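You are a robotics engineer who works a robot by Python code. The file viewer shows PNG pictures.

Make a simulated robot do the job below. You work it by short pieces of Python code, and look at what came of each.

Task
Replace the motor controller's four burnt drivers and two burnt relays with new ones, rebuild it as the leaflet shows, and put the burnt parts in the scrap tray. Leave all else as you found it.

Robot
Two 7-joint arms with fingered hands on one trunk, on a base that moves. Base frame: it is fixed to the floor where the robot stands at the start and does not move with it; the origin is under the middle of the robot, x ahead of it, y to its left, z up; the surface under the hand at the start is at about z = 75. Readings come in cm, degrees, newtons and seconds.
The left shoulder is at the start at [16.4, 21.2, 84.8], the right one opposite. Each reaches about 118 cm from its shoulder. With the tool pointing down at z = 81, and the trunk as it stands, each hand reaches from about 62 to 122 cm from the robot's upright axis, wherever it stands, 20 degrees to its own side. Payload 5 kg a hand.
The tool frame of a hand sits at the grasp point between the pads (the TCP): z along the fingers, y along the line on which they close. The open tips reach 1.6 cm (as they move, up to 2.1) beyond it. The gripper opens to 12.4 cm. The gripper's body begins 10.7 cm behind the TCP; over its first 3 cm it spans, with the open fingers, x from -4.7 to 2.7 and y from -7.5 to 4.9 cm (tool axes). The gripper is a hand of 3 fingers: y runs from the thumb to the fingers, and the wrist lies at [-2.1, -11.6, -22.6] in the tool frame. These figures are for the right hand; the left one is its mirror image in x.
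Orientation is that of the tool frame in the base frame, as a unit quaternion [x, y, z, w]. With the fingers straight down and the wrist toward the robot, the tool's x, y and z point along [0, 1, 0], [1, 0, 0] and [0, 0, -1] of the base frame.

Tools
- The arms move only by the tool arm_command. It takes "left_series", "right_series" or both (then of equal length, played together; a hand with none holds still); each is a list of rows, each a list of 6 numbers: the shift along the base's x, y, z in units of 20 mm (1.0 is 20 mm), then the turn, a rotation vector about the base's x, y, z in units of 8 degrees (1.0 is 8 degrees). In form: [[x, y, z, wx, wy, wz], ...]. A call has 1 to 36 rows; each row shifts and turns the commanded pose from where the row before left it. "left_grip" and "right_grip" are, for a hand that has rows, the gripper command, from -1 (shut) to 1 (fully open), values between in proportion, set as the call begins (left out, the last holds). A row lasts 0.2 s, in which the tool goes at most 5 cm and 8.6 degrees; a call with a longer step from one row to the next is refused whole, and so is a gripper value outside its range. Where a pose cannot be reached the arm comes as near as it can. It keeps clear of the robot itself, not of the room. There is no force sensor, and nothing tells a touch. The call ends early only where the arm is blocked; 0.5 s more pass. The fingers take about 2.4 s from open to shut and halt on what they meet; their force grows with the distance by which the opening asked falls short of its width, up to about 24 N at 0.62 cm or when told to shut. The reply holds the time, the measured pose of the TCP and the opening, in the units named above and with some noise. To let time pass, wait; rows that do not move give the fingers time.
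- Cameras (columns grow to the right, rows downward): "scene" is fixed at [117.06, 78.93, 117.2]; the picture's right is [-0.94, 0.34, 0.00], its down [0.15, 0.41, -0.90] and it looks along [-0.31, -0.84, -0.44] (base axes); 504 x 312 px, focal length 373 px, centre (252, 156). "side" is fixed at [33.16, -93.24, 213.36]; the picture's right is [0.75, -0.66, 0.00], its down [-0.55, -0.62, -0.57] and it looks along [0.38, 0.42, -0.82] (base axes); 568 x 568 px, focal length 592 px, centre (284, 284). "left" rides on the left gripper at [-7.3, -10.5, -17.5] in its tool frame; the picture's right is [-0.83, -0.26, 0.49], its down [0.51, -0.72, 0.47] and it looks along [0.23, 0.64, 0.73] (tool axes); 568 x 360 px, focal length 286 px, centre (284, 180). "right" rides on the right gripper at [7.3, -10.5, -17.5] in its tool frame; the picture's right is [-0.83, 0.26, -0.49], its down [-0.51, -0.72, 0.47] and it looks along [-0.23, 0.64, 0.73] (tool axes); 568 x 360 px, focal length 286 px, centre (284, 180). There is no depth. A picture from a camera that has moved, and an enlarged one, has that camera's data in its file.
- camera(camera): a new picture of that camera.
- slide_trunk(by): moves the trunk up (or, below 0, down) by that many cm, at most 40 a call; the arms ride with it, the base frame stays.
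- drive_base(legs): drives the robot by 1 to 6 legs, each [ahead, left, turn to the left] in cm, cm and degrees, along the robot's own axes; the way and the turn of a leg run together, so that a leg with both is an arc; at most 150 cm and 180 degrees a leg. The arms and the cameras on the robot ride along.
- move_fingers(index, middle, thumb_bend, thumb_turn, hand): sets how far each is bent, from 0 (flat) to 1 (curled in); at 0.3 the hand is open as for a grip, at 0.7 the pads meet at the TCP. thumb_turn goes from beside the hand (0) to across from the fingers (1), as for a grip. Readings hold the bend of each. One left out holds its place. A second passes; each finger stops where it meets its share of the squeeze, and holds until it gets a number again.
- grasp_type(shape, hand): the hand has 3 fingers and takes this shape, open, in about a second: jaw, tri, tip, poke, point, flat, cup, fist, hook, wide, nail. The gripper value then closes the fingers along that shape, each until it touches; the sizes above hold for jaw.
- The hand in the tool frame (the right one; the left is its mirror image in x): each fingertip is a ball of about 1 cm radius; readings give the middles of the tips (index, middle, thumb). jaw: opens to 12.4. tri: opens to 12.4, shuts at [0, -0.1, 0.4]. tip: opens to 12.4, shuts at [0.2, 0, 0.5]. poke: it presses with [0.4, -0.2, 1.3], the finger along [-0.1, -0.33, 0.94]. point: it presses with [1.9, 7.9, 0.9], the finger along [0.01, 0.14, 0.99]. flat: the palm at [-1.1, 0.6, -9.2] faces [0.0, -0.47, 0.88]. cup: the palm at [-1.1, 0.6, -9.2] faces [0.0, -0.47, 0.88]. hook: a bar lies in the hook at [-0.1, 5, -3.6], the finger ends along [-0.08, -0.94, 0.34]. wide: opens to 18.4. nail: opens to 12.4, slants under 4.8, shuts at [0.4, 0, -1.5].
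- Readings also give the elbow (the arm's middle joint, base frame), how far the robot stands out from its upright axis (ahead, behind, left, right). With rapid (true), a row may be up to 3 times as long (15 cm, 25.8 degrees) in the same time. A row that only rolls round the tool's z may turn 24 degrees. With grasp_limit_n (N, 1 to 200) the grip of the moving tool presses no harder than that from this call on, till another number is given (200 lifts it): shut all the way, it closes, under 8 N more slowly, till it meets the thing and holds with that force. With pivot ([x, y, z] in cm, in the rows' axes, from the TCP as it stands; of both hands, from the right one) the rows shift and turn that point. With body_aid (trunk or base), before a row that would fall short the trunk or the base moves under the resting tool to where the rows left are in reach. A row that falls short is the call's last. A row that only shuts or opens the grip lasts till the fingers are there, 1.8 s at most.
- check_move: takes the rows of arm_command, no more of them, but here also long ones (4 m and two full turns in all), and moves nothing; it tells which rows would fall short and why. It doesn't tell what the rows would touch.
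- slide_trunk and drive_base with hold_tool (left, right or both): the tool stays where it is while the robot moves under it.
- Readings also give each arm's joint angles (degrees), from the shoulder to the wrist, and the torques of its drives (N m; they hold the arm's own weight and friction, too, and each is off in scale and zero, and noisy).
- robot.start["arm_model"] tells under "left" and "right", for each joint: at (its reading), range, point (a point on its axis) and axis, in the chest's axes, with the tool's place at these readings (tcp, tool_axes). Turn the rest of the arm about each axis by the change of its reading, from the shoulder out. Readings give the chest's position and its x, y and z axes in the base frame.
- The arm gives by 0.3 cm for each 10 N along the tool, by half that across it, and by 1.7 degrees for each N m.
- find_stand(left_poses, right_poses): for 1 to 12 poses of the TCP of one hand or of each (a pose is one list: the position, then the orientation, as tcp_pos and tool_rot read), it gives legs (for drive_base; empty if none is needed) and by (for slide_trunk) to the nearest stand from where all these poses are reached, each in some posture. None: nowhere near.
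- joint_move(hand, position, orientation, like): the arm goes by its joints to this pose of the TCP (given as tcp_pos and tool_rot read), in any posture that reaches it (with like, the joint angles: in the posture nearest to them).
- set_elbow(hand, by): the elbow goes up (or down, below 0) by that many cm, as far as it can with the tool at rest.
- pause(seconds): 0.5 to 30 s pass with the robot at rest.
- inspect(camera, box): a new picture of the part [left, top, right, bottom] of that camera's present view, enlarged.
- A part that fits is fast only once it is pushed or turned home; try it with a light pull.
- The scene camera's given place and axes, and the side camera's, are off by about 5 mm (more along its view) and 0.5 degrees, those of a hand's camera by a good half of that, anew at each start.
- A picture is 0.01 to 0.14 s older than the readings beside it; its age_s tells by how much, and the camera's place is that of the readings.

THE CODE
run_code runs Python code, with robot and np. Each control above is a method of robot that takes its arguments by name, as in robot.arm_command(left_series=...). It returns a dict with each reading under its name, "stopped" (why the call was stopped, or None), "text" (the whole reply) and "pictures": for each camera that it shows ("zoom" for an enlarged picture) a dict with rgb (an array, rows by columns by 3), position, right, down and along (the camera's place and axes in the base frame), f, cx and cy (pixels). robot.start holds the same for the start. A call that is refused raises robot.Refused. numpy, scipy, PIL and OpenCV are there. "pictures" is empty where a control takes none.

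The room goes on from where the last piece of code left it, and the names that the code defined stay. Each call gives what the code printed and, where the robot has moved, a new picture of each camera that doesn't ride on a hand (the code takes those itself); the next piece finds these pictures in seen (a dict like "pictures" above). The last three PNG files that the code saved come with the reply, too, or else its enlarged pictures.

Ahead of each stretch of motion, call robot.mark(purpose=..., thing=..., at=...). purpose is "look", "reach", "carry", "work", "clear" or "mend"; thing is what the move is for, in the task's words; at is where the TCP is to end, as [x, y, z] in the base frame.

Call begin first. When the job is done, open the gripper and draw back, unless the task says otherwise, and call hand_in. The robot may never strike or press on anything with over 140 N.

Request:
begin()

```text
The code runs in /workdir/runs/start0.
t: 0.0
left_tcp_pos: [63.62, 29.65, 103.18]
left_tool_rot: [0.707, 0.707, 0.0, 0.001]
left_grip_width: 12.35
left_shape: jaw
left_bend: [0.3, 0.3, 0.3, 0.97]
left_fingertips: [[-0.93, 7.1, 0.38], [1.68, 7.12, 0.56], [-0.04, -7.19, 0.21]]
left_joint angles: [152.6, 59.5, -48.3, 115.5, 89.8, -115.2, 52.0]
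left_joint torques: [24.35, -6.21, 11.57, -4.26, -0.71, 0.69, 0.09]
left_elbow: [41.52, 61.03, 94.11]
right_tcp_pos: [61.02, -33.0, 95.13]
right_tool_rot: [0.707, 0.707, 0.0, -0.001]
right_grip_width: 12.37
right_shape: jaw
right_bend: [0.3, 0.3, 0.3, 0.97]
right_fingertips: [[0.91, 7.17, 0.33], [-1.58, 7.15, 0.49], [-0.04, -7.2, 0.18]]
right_joint angles: [131.8, 65.4, -30.7, 125.5, -92.7, 115.2, -129.3]
right_joint torques: [32.45, 2.12, 10.91, -3.97, -0.79, -0.71, 0.42]
right_elbow: [38.28, -63.97, 85.81]
trunk travel left (down, up): [-5.0, 51.3]
robot x, y, heading: [-0.14, -0.17, -0.0]
stands out: [73.1, 30.1, 70.5, 73.4]
chest position: [14.9, -0.07, 86.31]
chest axes: [[0.6789, 0.0, -0.7342], [0.0, 1.0, 0.0], [0.7342, 0.0, 0.6789]]
at 0 s; pictures: scene, side
```

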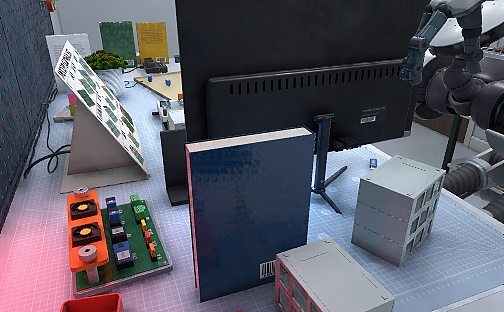

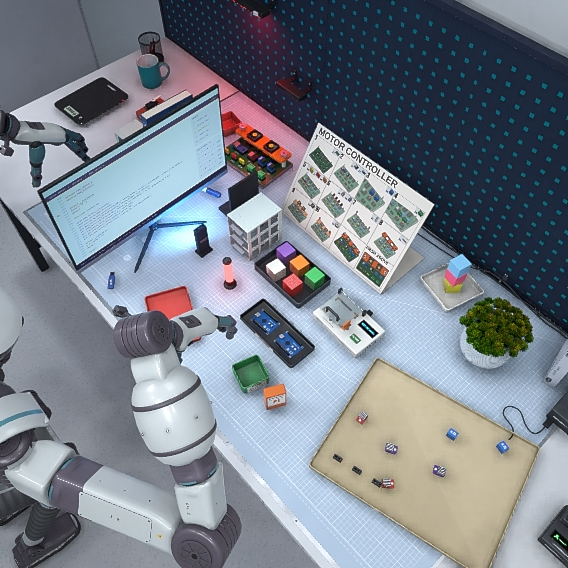

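```python
from PIL import Image
import json
def save(p,name,scale=1):
    im=Image.fromarray(np.asarray(p['rgb']).astype(np.uint8))
    if scale!=1: im=im.resize((int(im.width*scale),int(im.height*scale)),Image.LANCZOS)
    im.save(name)
def insp(cam,box,name):
    r=robot.inspect(camera=cam,box=box)
    p=r['pictures']['zoom']
    save(p,name)
    print(name,p['rgb'].shape)
    return p
print(robot.start.keys())
print(robot.start['arm_model'])
z1=insp('side',[280,115,440,295],'a.png')
z2=insp('side',[210,100,310,200],'b.png')
z3=insp('scene',[40,170,190,312],'c.png')
```

```text
dict_keys(['stopped', 'text', 't', 'left_tcp_pos', 'left_tool_rot', 'left_grip_width', 'left_shape', 'left_bend', 'left_fingertips', 'left_joint angles', 'left_joint torques', 'left_elbow', 'right_tcp_pos', 'right_tool_rot', 'right_grip_width', 'right_shape', 'right_bend', 'right_fingertips', 'right_joint angles', 'right_joint torques', 'right_elbow', 'trunk travel left (down, up)', 'robot x, y, heading', 'stands out', 'chest position', 'chest axes', 'pictures', 'arm_model'])
{'left': {'at': [152.63, 59.49, -48.27, 115.54, 89.75, -115.17, 51.96], 'range': [[-66.0, 170.0], [-23.0, 147.0], [-147.0, 147.0], [2.0, 144.0], [-164.0, 164.0], [-115.0, 115.0], [-172.0, 172.0]], 'point': [[2.0, 12.79, 0.0], [2.0, 21.17, 0.0], [5.35, 33.54, 6.47], [12.11, 61.03, 24.72], [7.22, 53.15, 35.97], [-3.81, 31.73, 53.9], [1.66, 31.73, 53.35]], 'axis': [[0.0, -1.0, 0.0], [-0.888, 0.0, 0.4598], [-0.2334, -0.8615, -0.4509], [0.9264, -0.3379, 0.1661], [0.3673, 0.7133, -0.597], [-0.0792, -0.6155, -0.7842], [-0.9949, 0.0001, 0.1004]], 'slides': [False, False, False, False, False, False, False], 'tcp': [20.6, 29.6, 47.09], 'tool_axes': [[0.0002, 1.0, 0.0009], [0.679, -0.0008, 0.7342], [0.7342, 0.0004, -0.679]]}, 'right':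 {'at': [131.76, 65.35, -30.66, 125.48, -92.71, 115.16, -129.26], 'range': [[-66.0, 170.0], [-23.0, 147.0], [-147.0, 147.0], [2.0, 144.0], [-164.0, 164.0], [-115.0, 115.0], [-172.0, 172.0]], 'point': [[2.0, -12.8, 0.0], [2.0, -21.17, 0.0], [6.47, -34.22, 3.99], [16.07, -63.89, 16.7], [11.34, -56.2, 28.15], [0.36, -35.16, 46.55], [5.83, -35.16, 46.0]], 'axis': [[0.0, -1.0, 0.0], [0.666, 0.0, -0.7459], [0.3111, -0.9089, 0.2778], [-0.9228, -0.3588, -0.1404], [-0.3657, 0.7007, 0.6126], [-0.0777, 0.6329, -0.7703], [0.995, 0.0001, -0.1003]], 'slides': [False, False, False, False, False, False, False], 'tcp': [24.77, -33.02, 39.74], 'tool_axes': [[-0.0001, 1.0, 0.0], [0.6788, 0.0, 0.7343], [0.7343, 0.0001, -0.6788]]}}
a.png (568, 568, 3)
b.png (568, 568, 3)
c.png (312, 504, 3)
at 0 s; pictures: a.png, b.png, c.png
```

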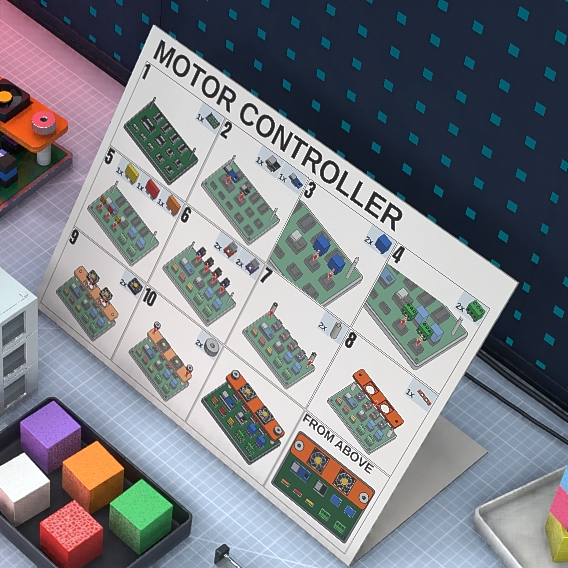

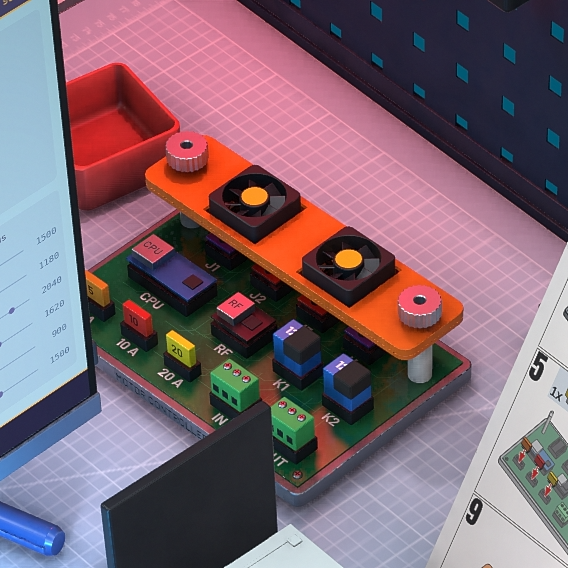

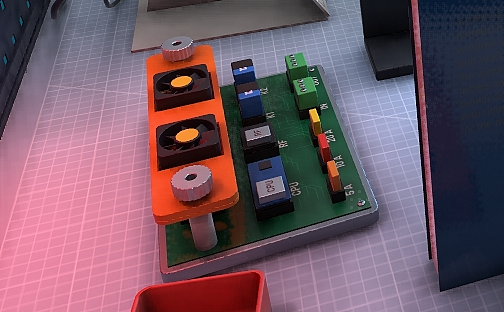

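```python
z=insp('side',[300,135,370,205],'a.png')
z=insp('side',[350,165,430,245],'b.png')
z=insp('side',[285,180,355,250],'c.png')
```

```text
a.png (568, 568, 3)
b.png (568, 568, 3)
c.png (568, 568, 3)
at 0 s; pictures: a.png, b.png, c.png
```

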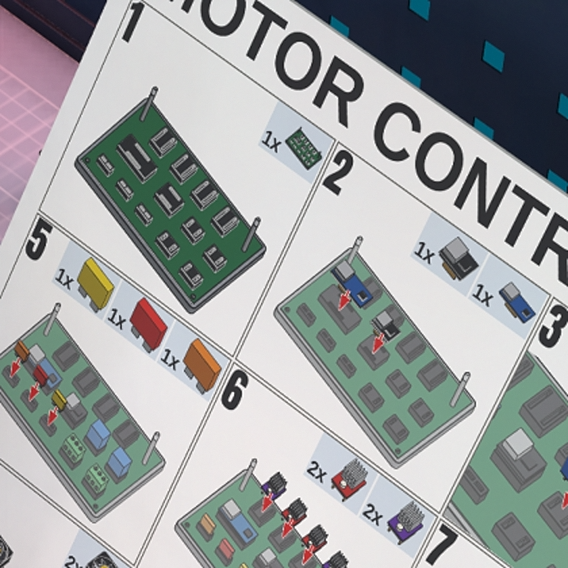

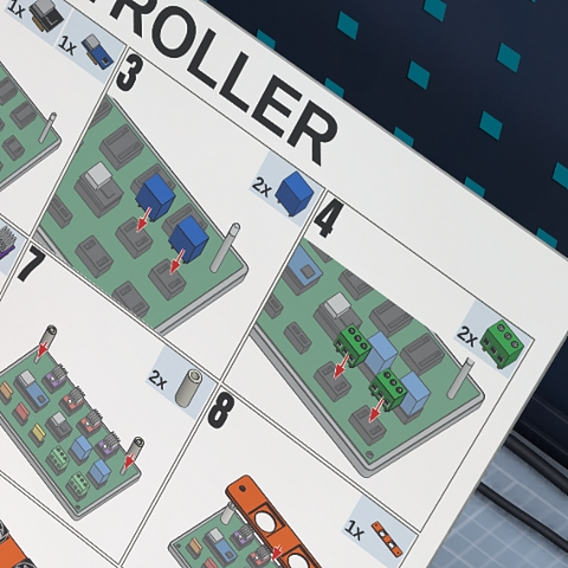

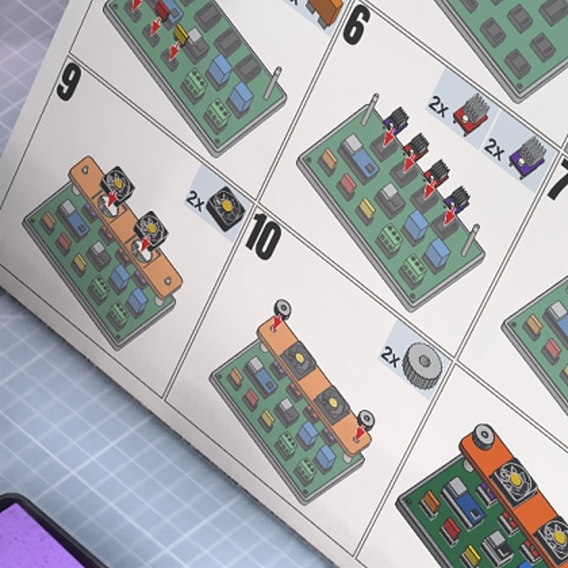

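```python
z=insp('side',[325,210,405,290],'a.png')
z=insp('side',[320,390,520,540],'b.png')
z=insp('side',[130,230,390,420],'c.png')
```

```text
a.png (568, 568, 3)
b.png (568, 568, 3)
c.png (568, 568, 3)
at 0 s; pictures: a.png, b.png, c.png
```

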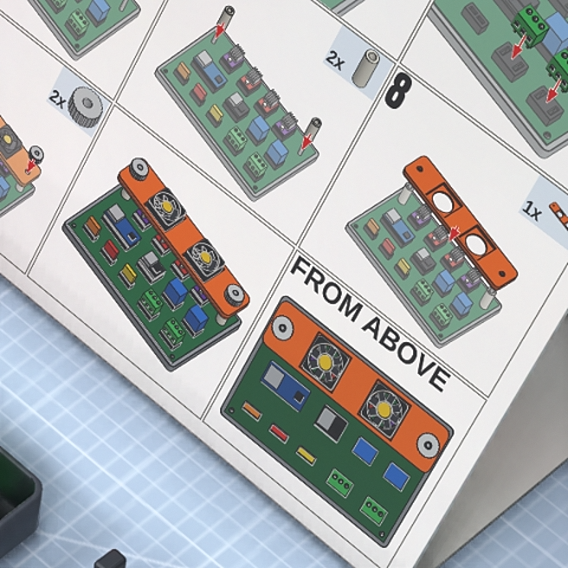

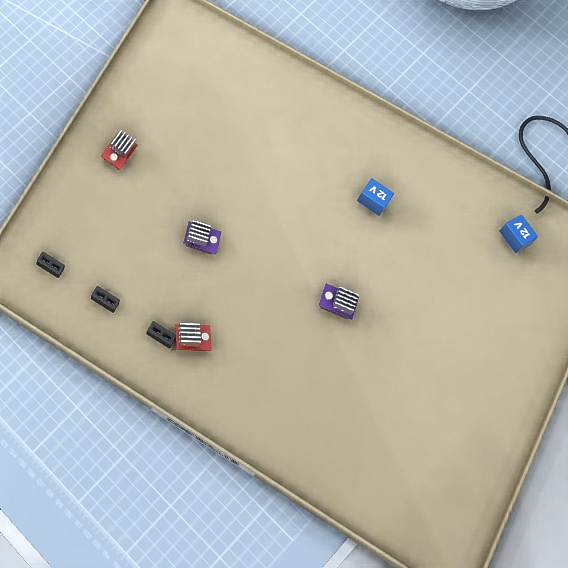

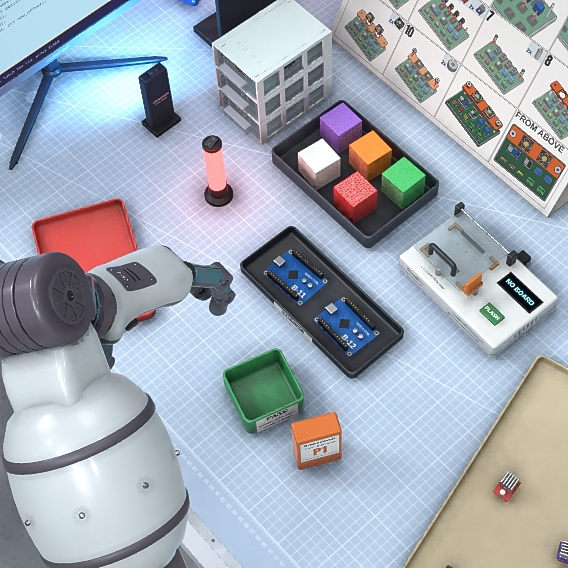

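```python
z=insp('side',[225,350,295,420],'a.png')
z=insp('side',[135,275,205,345],'b.png')
z=insp('side',[205,95,265,155],'c.png')
```

```text
a.png (568, 568, 3)
b.png (568, 568, 3)
c.png (568, 568, 3)
at 0 s; pictures: a.png, b.png, c.png
```

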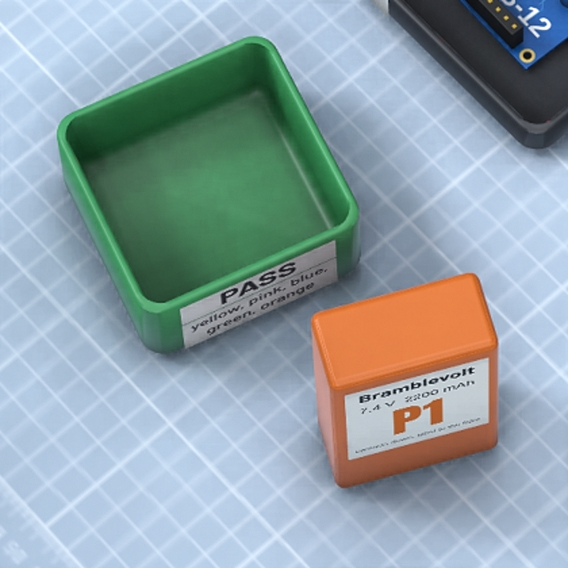

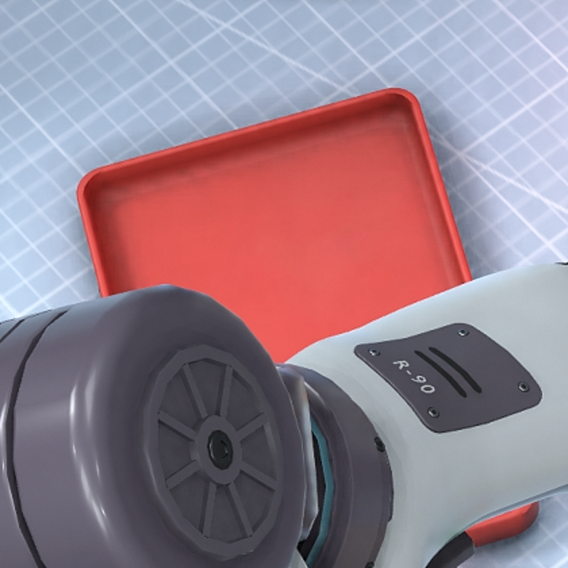

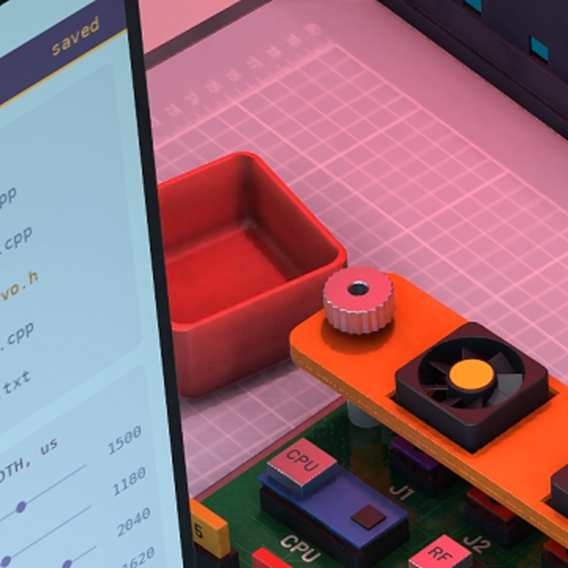

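```python
r=robot.camera(camera='left'); save(r['pictures']['left'],'a.png',1.5)
r=robot.camera(camera='right'); save(r['pictures']['right'],'b.png',1.5)
r=robot.camera(camera='scene'); save(r['pictures']['scene'],'c.png',2)
```

```text
at 0 s; pictures: a.png, b.png, c.png
```

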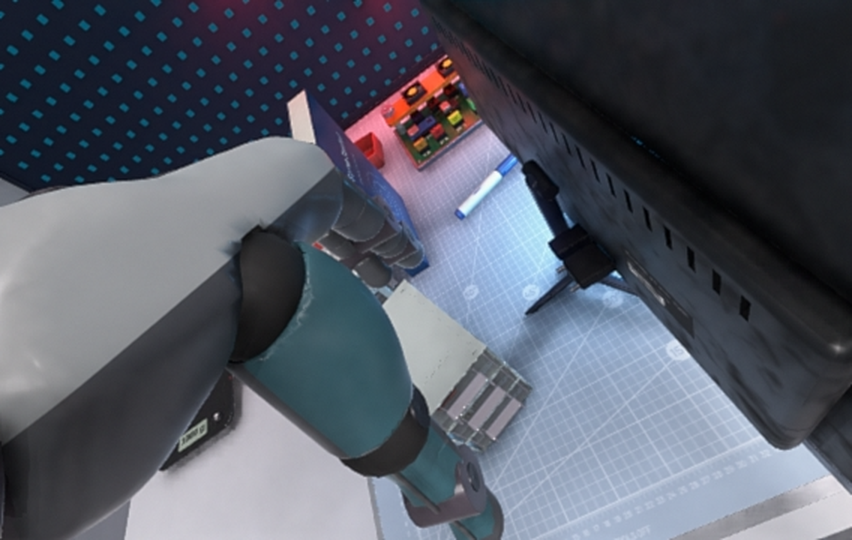

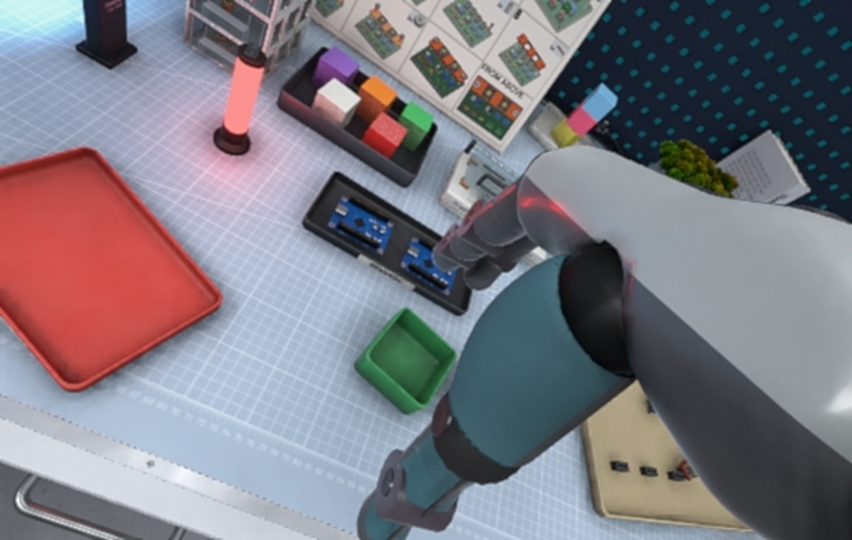

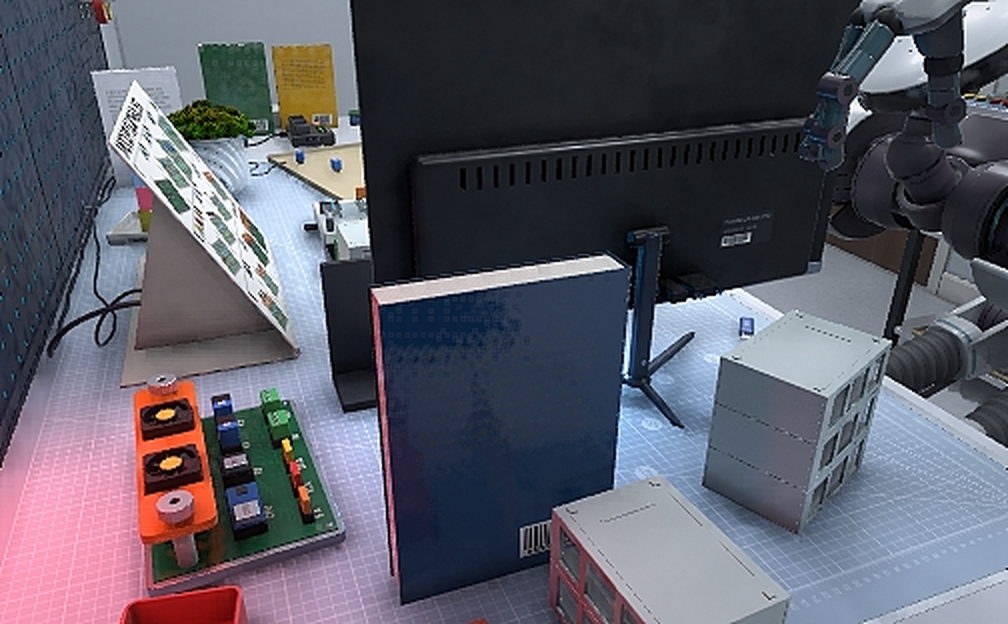

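```python
from scipy.spatial.transform import Rotation as R
def ray(p,u,v):
    d=np.array(p['along'])+np.array(p['right'])*(u-p['cx'])/p['f']+np.array(p['down'])*(v-p['cy'])/p['f']
    return np.array(p['position'],float), d/np.linalg.norm(d)
def hit(p,u,v,z):
    o,d=ray(p,u,v); return o+d*(z-o[2])/d[2]
def proj(p,X):
    d=np.array(X,float)-np.array(p['position'])
    a=d@np.array(p['along'])
    return np.array([p['cx']+p['f']*(d@np.array(p['right']))/a,p['cy']+p['f']*(d@np.array(p['down']))/a])
def tri(*obs):
    A=np.zeros((3,3));b=np.zeros(3)
    rs=[ray(*o) for o in obs]
    for o,d in rs:
        M=np.eye(3)-np.outer(d,d);A+=M;b+=M@o
    X=np.linalg.solve(A,b)
    return X,[round(float(np.linalg.norm(np.cross(X-o,d))),2) for o,d in rs]
np.set_printoptions(precision=2,suppress=True,linewidth=160)
S=robot.camera(camera='side')['pictures']['side']; C=robot.camera(camera='scene')['pictures']['scene']
for p in (S,C,z2,z3): print({k:v for k,v in p.items() if k!='rgb'})
# nuts
print(tri((z2,186,146),(z3,190,177)))
print(tri((z2,419,300),(z3,177,44)))
print('fans',tri((z2,255,196),(z3,185,135)),tri((z2,348,260),(z3,181,82)))
print('K1',tri((z2,296,336),(z3,249,94)),'K2',tri((z2,346,368),(z3,243,65)))
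for n,(u,v) in dict(red1=(362,417),pur1=(391,448),pur2=(439,470),red2=(388,483),rel1=(452,433),rel2=(503,446),redtray=(170,310),green=(250,375),tanTL=(378,358),tanL=(310,466),tanR=(538,447)).items():
    print(n,hit(S,u,v,76))
```

```text
{'position': array([ 33.16, -93.24, 213.36]), 'right': array([ 0.75, -0.66,  0.  ]), 'down': array([-0.55, -0.62, -0.57]), 'along': array([ 0.38,  0.42, -0.82]), 'f': 591.6, 'cx': 284.0, 'cy': 284.0, 'age_s': 0.025}
{'position': array([117.06,  78.93, 117.2 ]), 'right': array([-0.94,  0.34,  0.  ]), 'down': array([ 0.15,  0.41, -0.9 ]), 'along': array([-0.31, -0.84, -0.44]), 'f': 372.9, 'cx': 252.0, 'cy': 156.0, 'age_s': 0.035}
{'position': array([ 33.16, -93.24, 213.36]), 'right': array([ 0.75, -0.66,  0.  ]), 'down': array([-0.55, -0.62, -0.57]), 'along': array([ 0.38,  0.42, -0.82]), 'f': 3360.1, 'cx': 420.3, 'cy': 1045.1, 'age_s': 0.025}
{'position': array([117.06,  78.93, 117.2 ]), 'right': array([-0.94,  0.34,  0.  ]), 'down': array([ 0.15,  0.41, -0.9 ]), 'along': array([-0.31, -0.84, -0.44]), 'f': 819.2, 'cx': 553.0, 'cy': -30.8, 'age_s': 0.035}
(array([124.96,  31.14,  81.53]), [0.1, 0.1])
(array([126.58,  12.57,  81.45]), [0.17, 0.17])
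fans (array([125.53,  25.6 ,  81.09]), [0.1, 0.1]) (array([126.11,  18.07,  80.99]), [0.12, 0.12])
K1 (array([121.51,  17.48,  78.4 ]), [0.22, 0.22]) K2 (array([121.77,  13.35,  78.78]), [0.17, 0.17])
red1 [ 83.83 -64.73  76.  ]
pur1 [ 83.43 -74.67  76.  ]
pur2 [ 87.91 -85.57  76.  ]
red2 [ 76.88 -79.77  76.  ]
rel1 [ 97.11 -81.88  76.  ]
rel2 [103.67 -91.94  76.  ]
redtray [66.63 -8.44 76.  ]
green [ 70.55 -37.95  76.  ]
tanTL [ 98.5  -56.24  76.  ]
tanL [ 66.17 -65.09  76.  ]
tanR [109.67 -97.58  76.  ]
at 0 s; pictures: none, as the robot has not moved
```

```python
zr=insp('right',[0,90,190,280],'a.png')
zl=insp('left',[220,20,340,130],'b.png')
zc=insp('scene',[50,270,140,312],'c.png')
```

```text
a.png (360, 568, 3)
b.png (360, 568, 3)
c.png (312, 504, 3)
at 0 s; pictures: a.png, b.png, c.png
```

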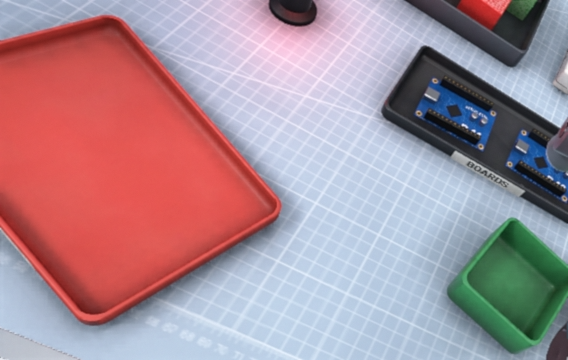

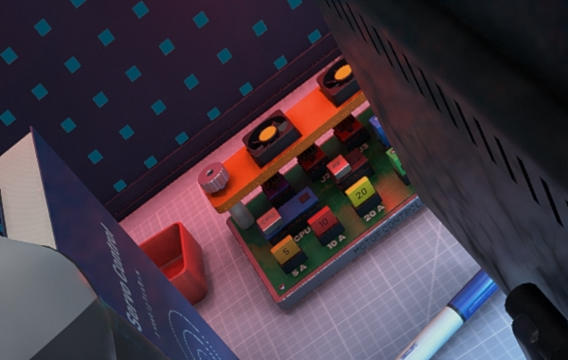

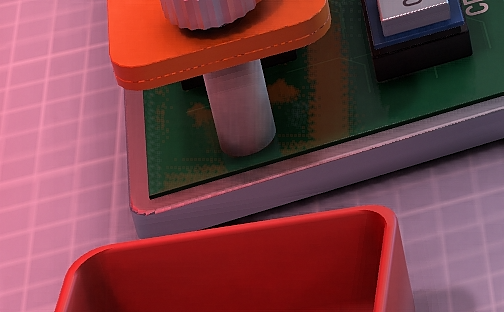

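```python
m1=insp('side',[20,70,250,300],'a.png')
m2=insp('side',[100,0,330,230],'b.png')
m3=insp('scene',[150,0,504,219],'c.png')
```

```text
a.png (568, 568, 3)
b.png (568, 568, 3)
c.png (312, 504, 3)
at 0 s; pictures: a.png, b.png, c.png
```

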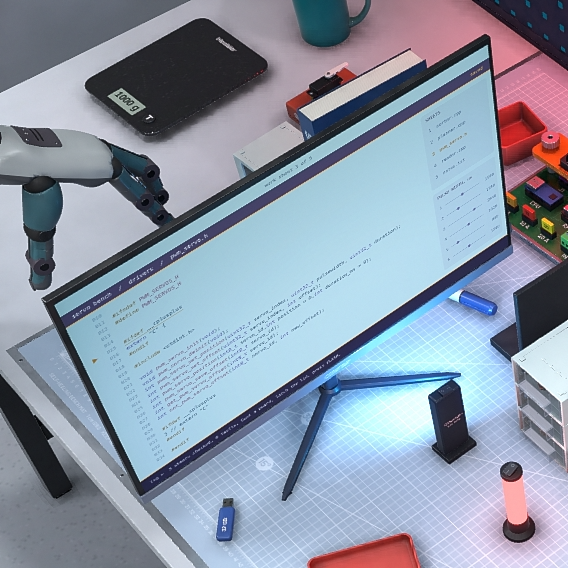

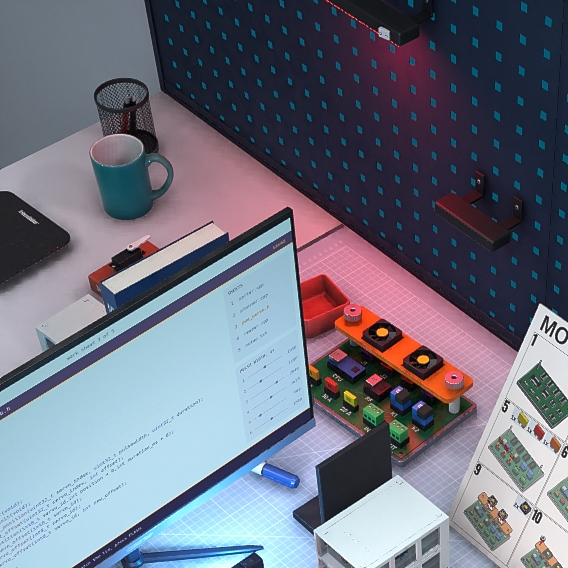

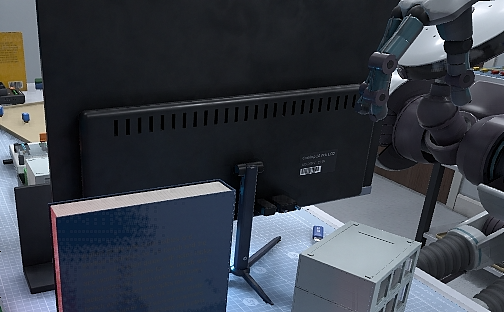

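```python
Xn,e=tri((m1,141,497),(m3,370,194));print('mon near bottom',Xn,e)
Xf=hit(m1,511,254,Xn[2]);print('far bottom',Xf)
for z in (115,118,120,122,125): print(z,hit(m1,43,300,z),hit(m1,489,36,z))
print('scene left edge',[ (hit(m3,38,0,z)) for z in (116.5,116.8)], ray(m3,38,0)[1], ray(m3,50,200)[1])
# book top corners
print('book',tri((m2,213,221),(m3,50,206)),tri((m2,228,233),(m3,53,217)))
print('book',tri((m2,214,221),(m3,53,217)),tri((m2,228,233),(m3,50,206)))
print('book near',tri((m2,101,285),(m3,235,189)),tri((m2,112,295),(m3,221,181)))
# table height
print('foot',tri((m1,284,499),(m3,281,238)),tri((m1,226,519),(m3,318,233)))
print('board corner',tri((z2,298,474),(z3,314,70)), tri((z2,470,364),(z3,160,80)))
print('wall base',hit(m2,165,92,75),hit(m2,510,355,75),hit(C,0,228,75),hit(C,55,95,75))
print('bin',hit(m2,320,275,79),hit(m2,351,301,79),tri((m2,351,301),(z3,136,292)),tri((m2,305,318),(z3,262,272)))
print('black stand',tri((m2,387,423),(m3,15,188)))
print('leaflet top L',tri((S,319,123),(C,68,40)),'bottom L',tri((S,283,213),(C,149,177)))
```

```text
mon near bottom [53.35 14.67 82.32] [0.0, 0.0]
far bottom [107.18  16.92  82.32]
115 [ 53.02  13.23 115.  ] [107.04  16.32 115.  ]
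118 [ 52.41   9.99 118.  ] [104.78  12.98 118.  ]
120 [ 52.01   7.82 120.  ] [103.28  10.75 120.  ]
122 [ 51.6    5.66 122.  ] [101.78   8.52 122.  ]
125 [ 51.     2.41 125.  ] [ 99.53   5.18 125.  ]
scene left edge [array([115.03,  66.8 , 116.5 ]), array([115.9,  72. , 116.8])] [-0.17 -0.98 -0.06] [-0.14 -0.91 -0.39]
book (array([110.55,  38.6 ,  99.06]), [0.16, 0.16]) (array([110.79,  37.13,  97.62]), [0.51, 0.51])
book (array([110.75,  39.22,  98.44]), [0.12, 0.12]) (array([110.62,  36.41,  98.26]), [0.27, 0.27])
book near (array([93.7 , 38.76, 98.29]), [0.21, 0.21]) (array([93.8 , 36.4 , 98.23]), [0.09, 0.09])
foot (array([66.88, 10.13, 74.16]), [0.14, 0.14]) (array([60.26, 11.66, 74.72]), [0.0, 0.0])
board corner (array([116.12,  11.21,  75.74]), [0.31, 0.31]) (array([128.73,  10.39,  76.91]), [0.01, 0.01])
wall base [140.13  97.84  75.  ] [140.06  15.98  75.  ] [141.55  10.23  75.  ] [140.64 -79.22  75.  ]
bin [128.1   42.27  79.  ] [127.91  35.2   79.  ] (array([128.57,  36.29,  77.82]), [0.14, 0.14]) (array([121.37,  37.51,  78.1 ]), [0.23, 0.23])
black stand (array([110.55,   6.5 ,  88.38]), [0.17, 0.17])
leaflet top L (array([124.8 ,  -4.27, 105.5 ]), [0.17, 0.17]) bottom L (array([113.69,  -1.54,  74.32]), [0.23, 0.23])
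at 0 s; pictures: none, as the robot has not moved
```

```python
n1=insp('side',[0,270,298,568],'a.png')
n2=insp('right',[0,200,253,360],'b.png')
n3=insp('scene',[354,60,504,260],'c.png')
print(hit(S,0,197,75),hit(S,343,566,75),hit(S,105,310,75))
def hitx(p,u,v,x):
    o,d=ray(p,u,v); return o+d*(x-o[0])/d[0]
def hity(p,u,v,y):
    o,d=ray(p,u,v); return o+d*(y-o[1])/d[1]
print('shelf brackets',hitx(m2,480,178,140),hitx(m2,517,203,140),hitx(m2,476,200,140),hitx(m2,510,232,140))
for x in (131,133,135): print(x,hitx(m2,436,205,x),hitx(m2,490,243,x))
print('lamp',hitx(m2,428,12,140))
```

```text
a.png (568, 568, 3)
b.png (360, 568, 3)
c.png (312, 504, 3)
[51.11 62.21 75.  ] [ 57.11 -85.23  75.  ] [53.47  4.04 75.  ]
shelf brackets [140.    22.59  99.65] [140.    15.79  99.75] [140.    23.27  96.03] [140.    16.83  94.85]
131 [131.    20.63 101.21] [131.    10.89 101.33]
133 [133.    22.95  98.92] [133.    13.02  99.04]
135 [135.    25.28  96.63] [135.    15.15  96.75]
lamp [140.    32.12 117.25]
at 0 s; pictures: a.png, b.png, c.png
```

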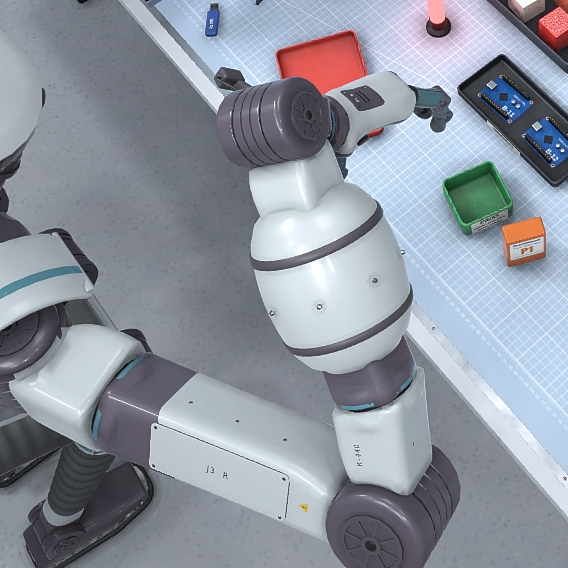

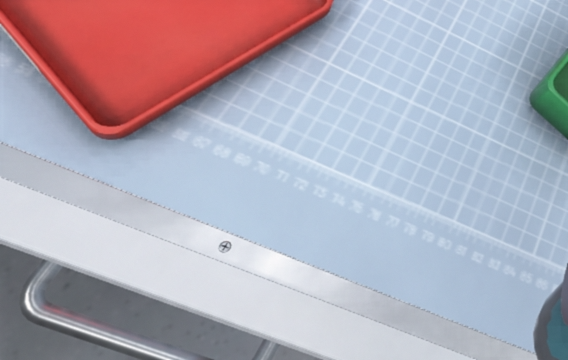

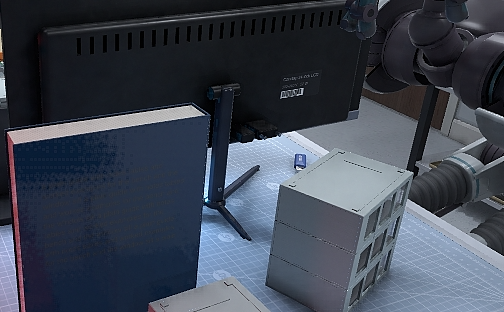

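```python
R0=R.from_matrix(np.array([[0,1,0],[1,0,0],[0,0,-1]]).T)
def ori(yaw=0,pitch=0,roll=0):
    # yaw about base z; pitch: fingers tip forward (+) about tool x; roll about tool y
    return R.from_euler('z',yaw,degrees=True)*R0*R.from_euler('y',roll,degrees=True)*R.from_euler('x',-pitch,degrees=True)
def pose(p,r): return [float(x) for x in p]+[float(x) for x in r.as_quat()]
print(ori(0,20).apply([0,0,1]), ori(0,0,20).apply([0,0,1]))
for nm,kw in dict(
  L0=dict(left_poses=[pose([126,28,79],ori(5)),pose([126.5,16,79],ori(5))]),
  R0=dict(right_poses=[pose([126,28,79],ori(5)),pose([126.5,16,79],ori(5))]),
  L90=dict(left_poses=[pose([126,28,79],ori(-85)),pose([126.5,16,79],ori(-85))]),
  R90=dict(right_poses=[pose([126,28,79],ori(95)),pose([126.5,16,79],ori(95))]),
  Rall=dict(right_poses=[pose([126,28,79],ori(5)),pose([126.5,16,79],ori(5)),pose([104,-92,77],ori(0)),pose([66,-8,80],ori(0))]),
).items():
    try:
        r=robot.find_stand(**kw); print(nm,r['text'])
    except Exception as e: print(nm,e)
r=robot.check_move(left_series=[[0,0,10,0,0,0],[25,0,0,0,0,0],[5,0,-20,0,0,0]]);print(r['text']); print(r.keys())
```

```text
[ 0.34  0.   -0.94] [ 0.    0.34 -0.94]
L0 legs: [[30.0, -7.5, 0.0]]
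by: 0.0
R0 legs: [[30.0, 30.0, 0.0]]
by: 0.0
L90 legs: [[37.5, 0.0, 0.0], [0.0, 0.0, -15.0]]
by: 0.0
R90 legs: [[45.0, 37.5, 0.0]]
by: 10.0
Rall legs: [[45.0, -45.0, 0.0], [0.0, 0.0, 60.0]]
by: 10.0
left hand would fall short: row 1, 2, 3 (row 1: joint 1, 6 at its end (1 is at the shoulder); short by 10.7 cm and 0.0 degrees; no clear posture reaches the last pose from here; it does with the base 20.0 cm ahead and 0.0 to the left; with body_aid the robot looks for a place from which the rows are in reach)
left fingertips at the last pose, as now bent (base frame): [[130.7, 28.7, 82.7], [130.7, 31.2, 82.6], [116.4, 29.6, 82.9]]
dict_keys(['stopped', 'text', 'left hand would fall short', 'left fingertips at the last pose, as now bent (base frame)', 'pictures'])
at 0 s; pictures: scene, side
```

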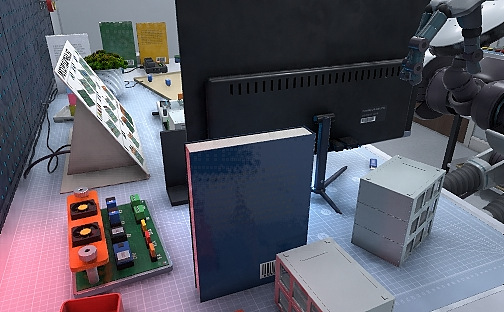

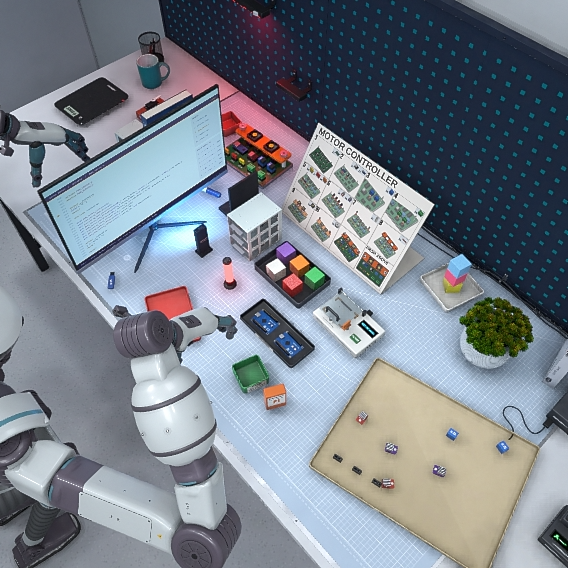

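```python
k1=insp('scene',[55,180,185,290],'a.png')
k2=insp('side',[325,400,420,495],'b.png')
k3=insp('right',[0,160,95,220],'c.png')
print('foot',hit(n1,150,480,2),hit(n1,30,560,2),hit(n1,60,470,40))
```

```text
a.png (312, 504, 3)
b.png (568, 568, 3)
c.png (360, 568, 3)
foot [ 12.19 -11.75   2.  ] [-9.96 -9.57  2.  ] [  6.79 -16.41  40.  ]
at 0 s; pictures: a.png, b.png, c.png
```

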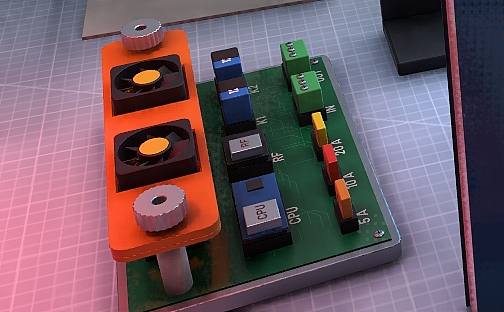

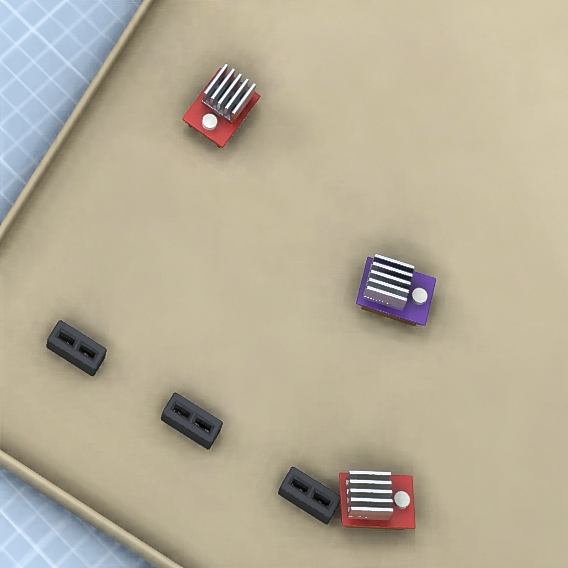

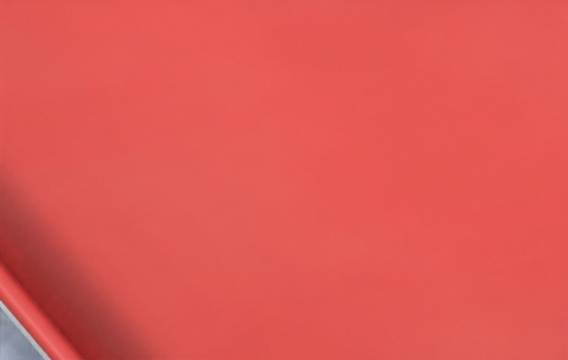

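```python
robot.mark(purpose='reach',thing="motor controller's nuts",at=[63.6,29.6,143])
r=robot.slide_trunk(by=40)
print(r['text'])
last=r
zz=insp('right',[0,100,220,330],'a.png')
r=robot.camera(camera='left'); save(r['pictures']['left'],'b.png',1.5); PL=r['pictures']['left']
r=robot.camera(camera='right'); save(r['pictures']['right'],'c.png',1.5); PR=r['pictures']['right']
```

```text
t: 5.3
left_tcp_pos: [63.54, 29.54, 143.04]
left_tool_rot: [0.708, 0.706, -0.001, 0.001]
left_grip_width: 12.35
left_shape: jaw
left_bend: [0.3, 0.3, 0.3, 0.97]
left_fingertips: [[-0.93, 7.1, 0.38], [1.68, 7.12, 0.56], [-0.04, -7.19, 0.21]]
left_joint angles: [122.7, 51.8, -44.0, 105.9, 77.4, -115.0, 44.0]
left_joint torques: [29.89, -2.57, 11.52, -2.01, -0.56, 0.67, 0.26]
left_elbow: [37.59, 57.43, 132.44]
right_tcp_pos: [60.9, -32.98, 135.02]
right_tool_rot: [0.707, 0.707, 0.0, -0.002]
right_grip_width: 12.38
right_shape: jaw
right_bend: [0.3, 0.3, 0.3, 0.97]
right_fingertips: [[0.91, 7.17, 0.33], [-1.58, 7.15, 0.49], [-0.04, -7.2, 0.18]]
right_joint angles: [110.4, 60.3, -37.9, 115.8, -102.2, 110.4, -135.9]
right_joint torques: [38.46, 2.5, 13.24, -1.98, -0.62, -0.74, 0.42]
right_elbow: [32.72, -61.63, 126.22]
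trunk travel left (down, up): [-45.0, 11.3]
robot x, y, heading: [-0.14, -0.17, -0.0]
stands out: [73.2, 26.0, 66.9, 71.2]
chest position: [5.0, -0.07, 126.9]
chest axes: [[0.9022, 0.0, -0.4313], [0.0, 1.0, 0.0001], [0.4313, -0.0001, 0.9022]]
a.png (360, 568, 3)
at 5 s; pictures: scene, side, a.png, b.png, c.png
```

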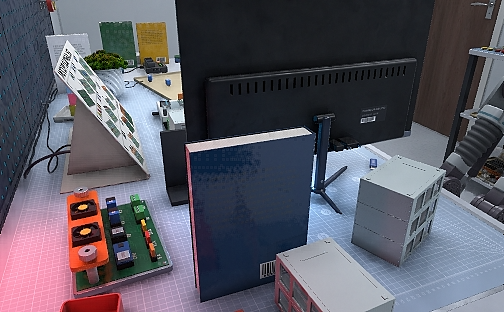

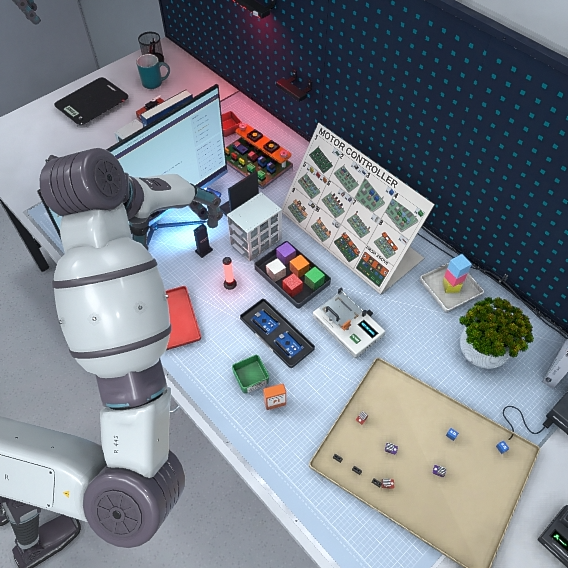

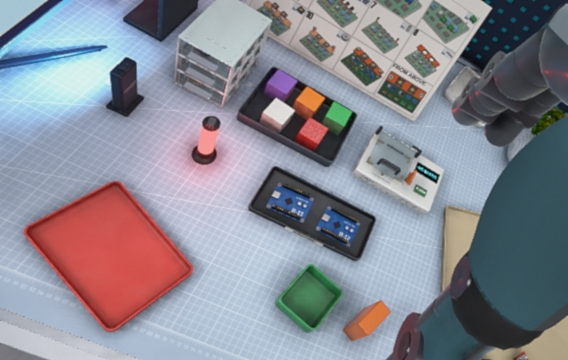

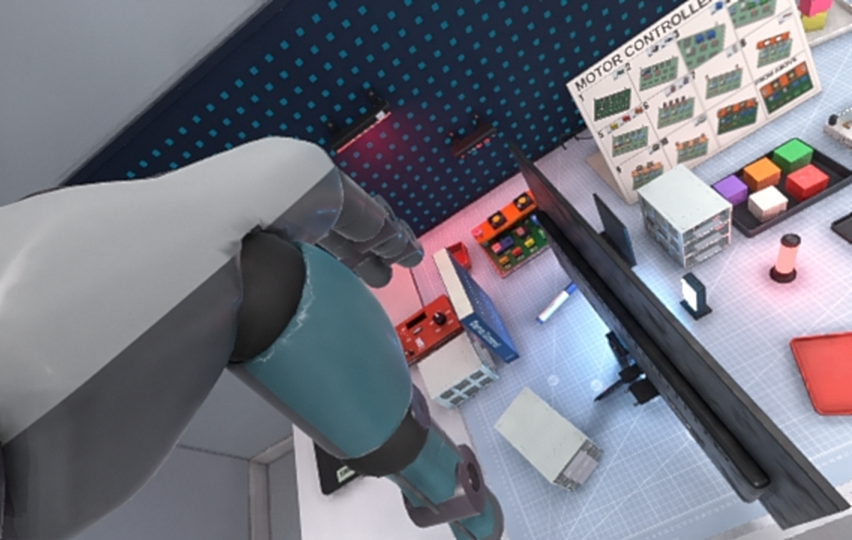

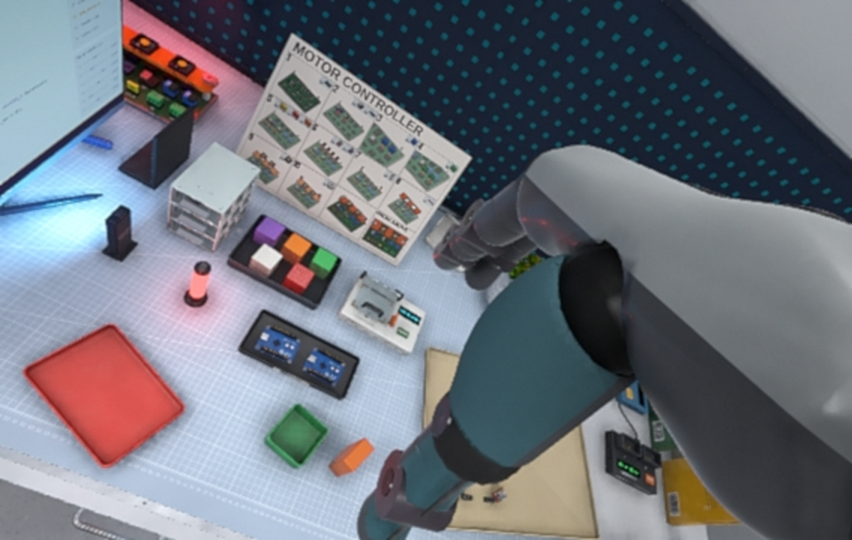

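```python
t1=insp('left',[500,210,568,285],'a.png')
t2=insp('right',[5,210,135,320],'b.png')
t3=insp('scene',[404,40,504,240],'c.png')
for u,v in [(25,371),(111,325),(184,407),(108,465)]: print(hit(PR,u/1.5,v/1.5,76.5))
```

```text
a.png (360, 568, 3)
b.png (360, 568, 3)
c.png (312, 504, 3)
[63.51 -0.82 76.5 ]
[73.78 -4.99 76.5 ]
[ 67.53 -20.74  76.5 ]
[ 57.2  -16.75  76.5 ]
at 5 s; pictures: a.png, b.png, c.png
```

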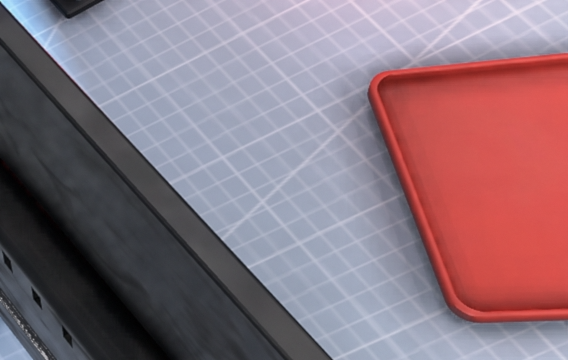

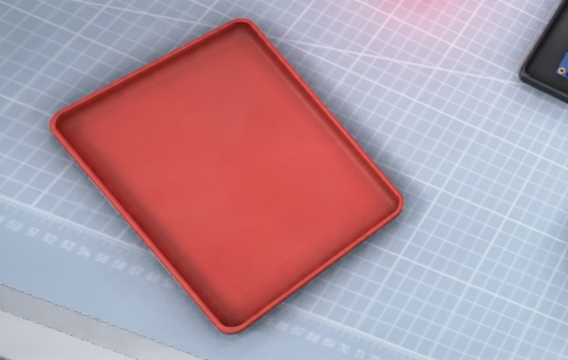

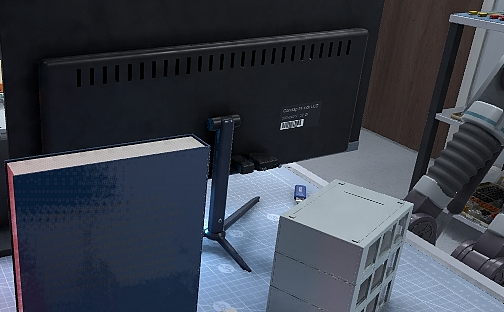

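```python
u1=insp('left',[270,60,440,200],'a.png')
u2=insp('left',[200,40,360,140],'b.png')
u3=insp('left',[340,170,568,360],'c.png')
```

```text
a.png (360, 568, 3)
b.png (360, 568, 3)
c.png (360, 568, 3)
at 5 s; pictures: a.png, b.png, c.png
```

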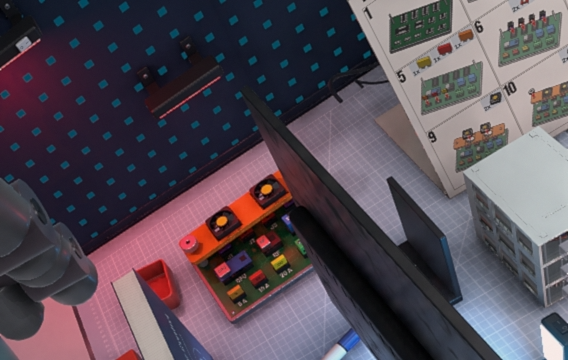

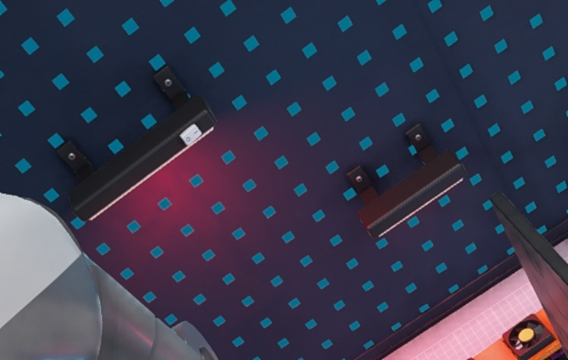

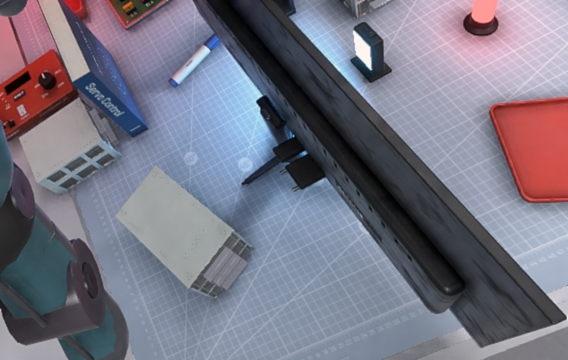

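```python
print('mon top far',tri((u2,500,192),(m1,490,36)),tri((u2,490,196),(m1,486,34)))
print('mon top near',tri((u3,566,318),(m1,46,304)))
print('small lamp front top L/R',tri((u2,367,229),(m2,435,204)),tri((u2,461,163),(m2,491,241)))
print('small lamp front bottom L/R',tri((u2,376,240),(m2,436,212)),tri((u2,465,179),(m2,492,251)))
print('screws',tri((u2,358,178),(m2,480,181)),tri((u2,418,135),(m2,517,208)))
print('big lamp R',tri((u2,215,122),(m2,398,46)), hitx(u2,85,220,133.5), hitx(u2,165,78,140))
print('book far top',tri((u1,112,283),(m2,213,221)),tri((u1,134,270),(m2,228,233)))
print('stand',tri((u1,390,178),(m2,387,423)),tri((u1,452,243),(m2,318,464)))
print('bulge', tri((u3,447,303),(t3,367,30)), tri((u1,293,212),(t3,42,60)))
print('drawer1',tri((u3,155,168),(t3,360,213)),tri((u3,117,216),(t3,412,204)), tri((u3,155,168),(t3,278,216)))
```

```text
mon top far (array([107.07,  16.3 , 114.81]), [0.16, 0.16]) (array([107.08,  16.94, 114.83]), [0.04, 0.04])
mon top near (array([ 52.72,  12.57, 115.06]), [0.26, 0.26])
small lamp front top L/R (array([135.5 ,  26.09,  95.98]), [0.08, 0.08]) (array([135.16,  15.23,  96.68]), [0.2, 0.2])
small lamp front bottom L/R (array([135.47,  26.  ,  94.54]), [0.33, 0.33]) (array([135.66,  15.59,  94.55]), [0.33, 0.33])
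screws (array([141.57,  24.33,  97.35]), [0.14, 0.14]) (array([141.29,  17.09,  97.6 ]), [0.04, 0.04])
big lamp R (array([135.03,  31.83, 115.1 ]), [0.0, 0.0]) [133.5   46.01 115.71] [140.    33.64 118.52]
book far top (array([110.85,  39.69,  97.87]), [0.28, 0.28]) (array([110.87,  36.64,  97.81]), [0.31, 0.31])
stand (array([110.36,   6.23,  88.55]), [0.24, 0.24]) (array([99.01,  5.77, 89.02]), [0.93, 0.93])
bulge (array([ 56.02,  15.53, 100.78]), [0.51, 0.51]) (array([102.66,  18.21, 101.37]), [0.11, 0.11])
drawer1 (array([78.62, 37.56, 89.41]), [3.25, 3.25]) (array([75.66, 42.98, 91.77]), [1.42, 1.42]) (array([82.08, 35.32, 87.12]), [0.42, 0.42])
at 5 s; pictures: none, as the robot has not moved
```

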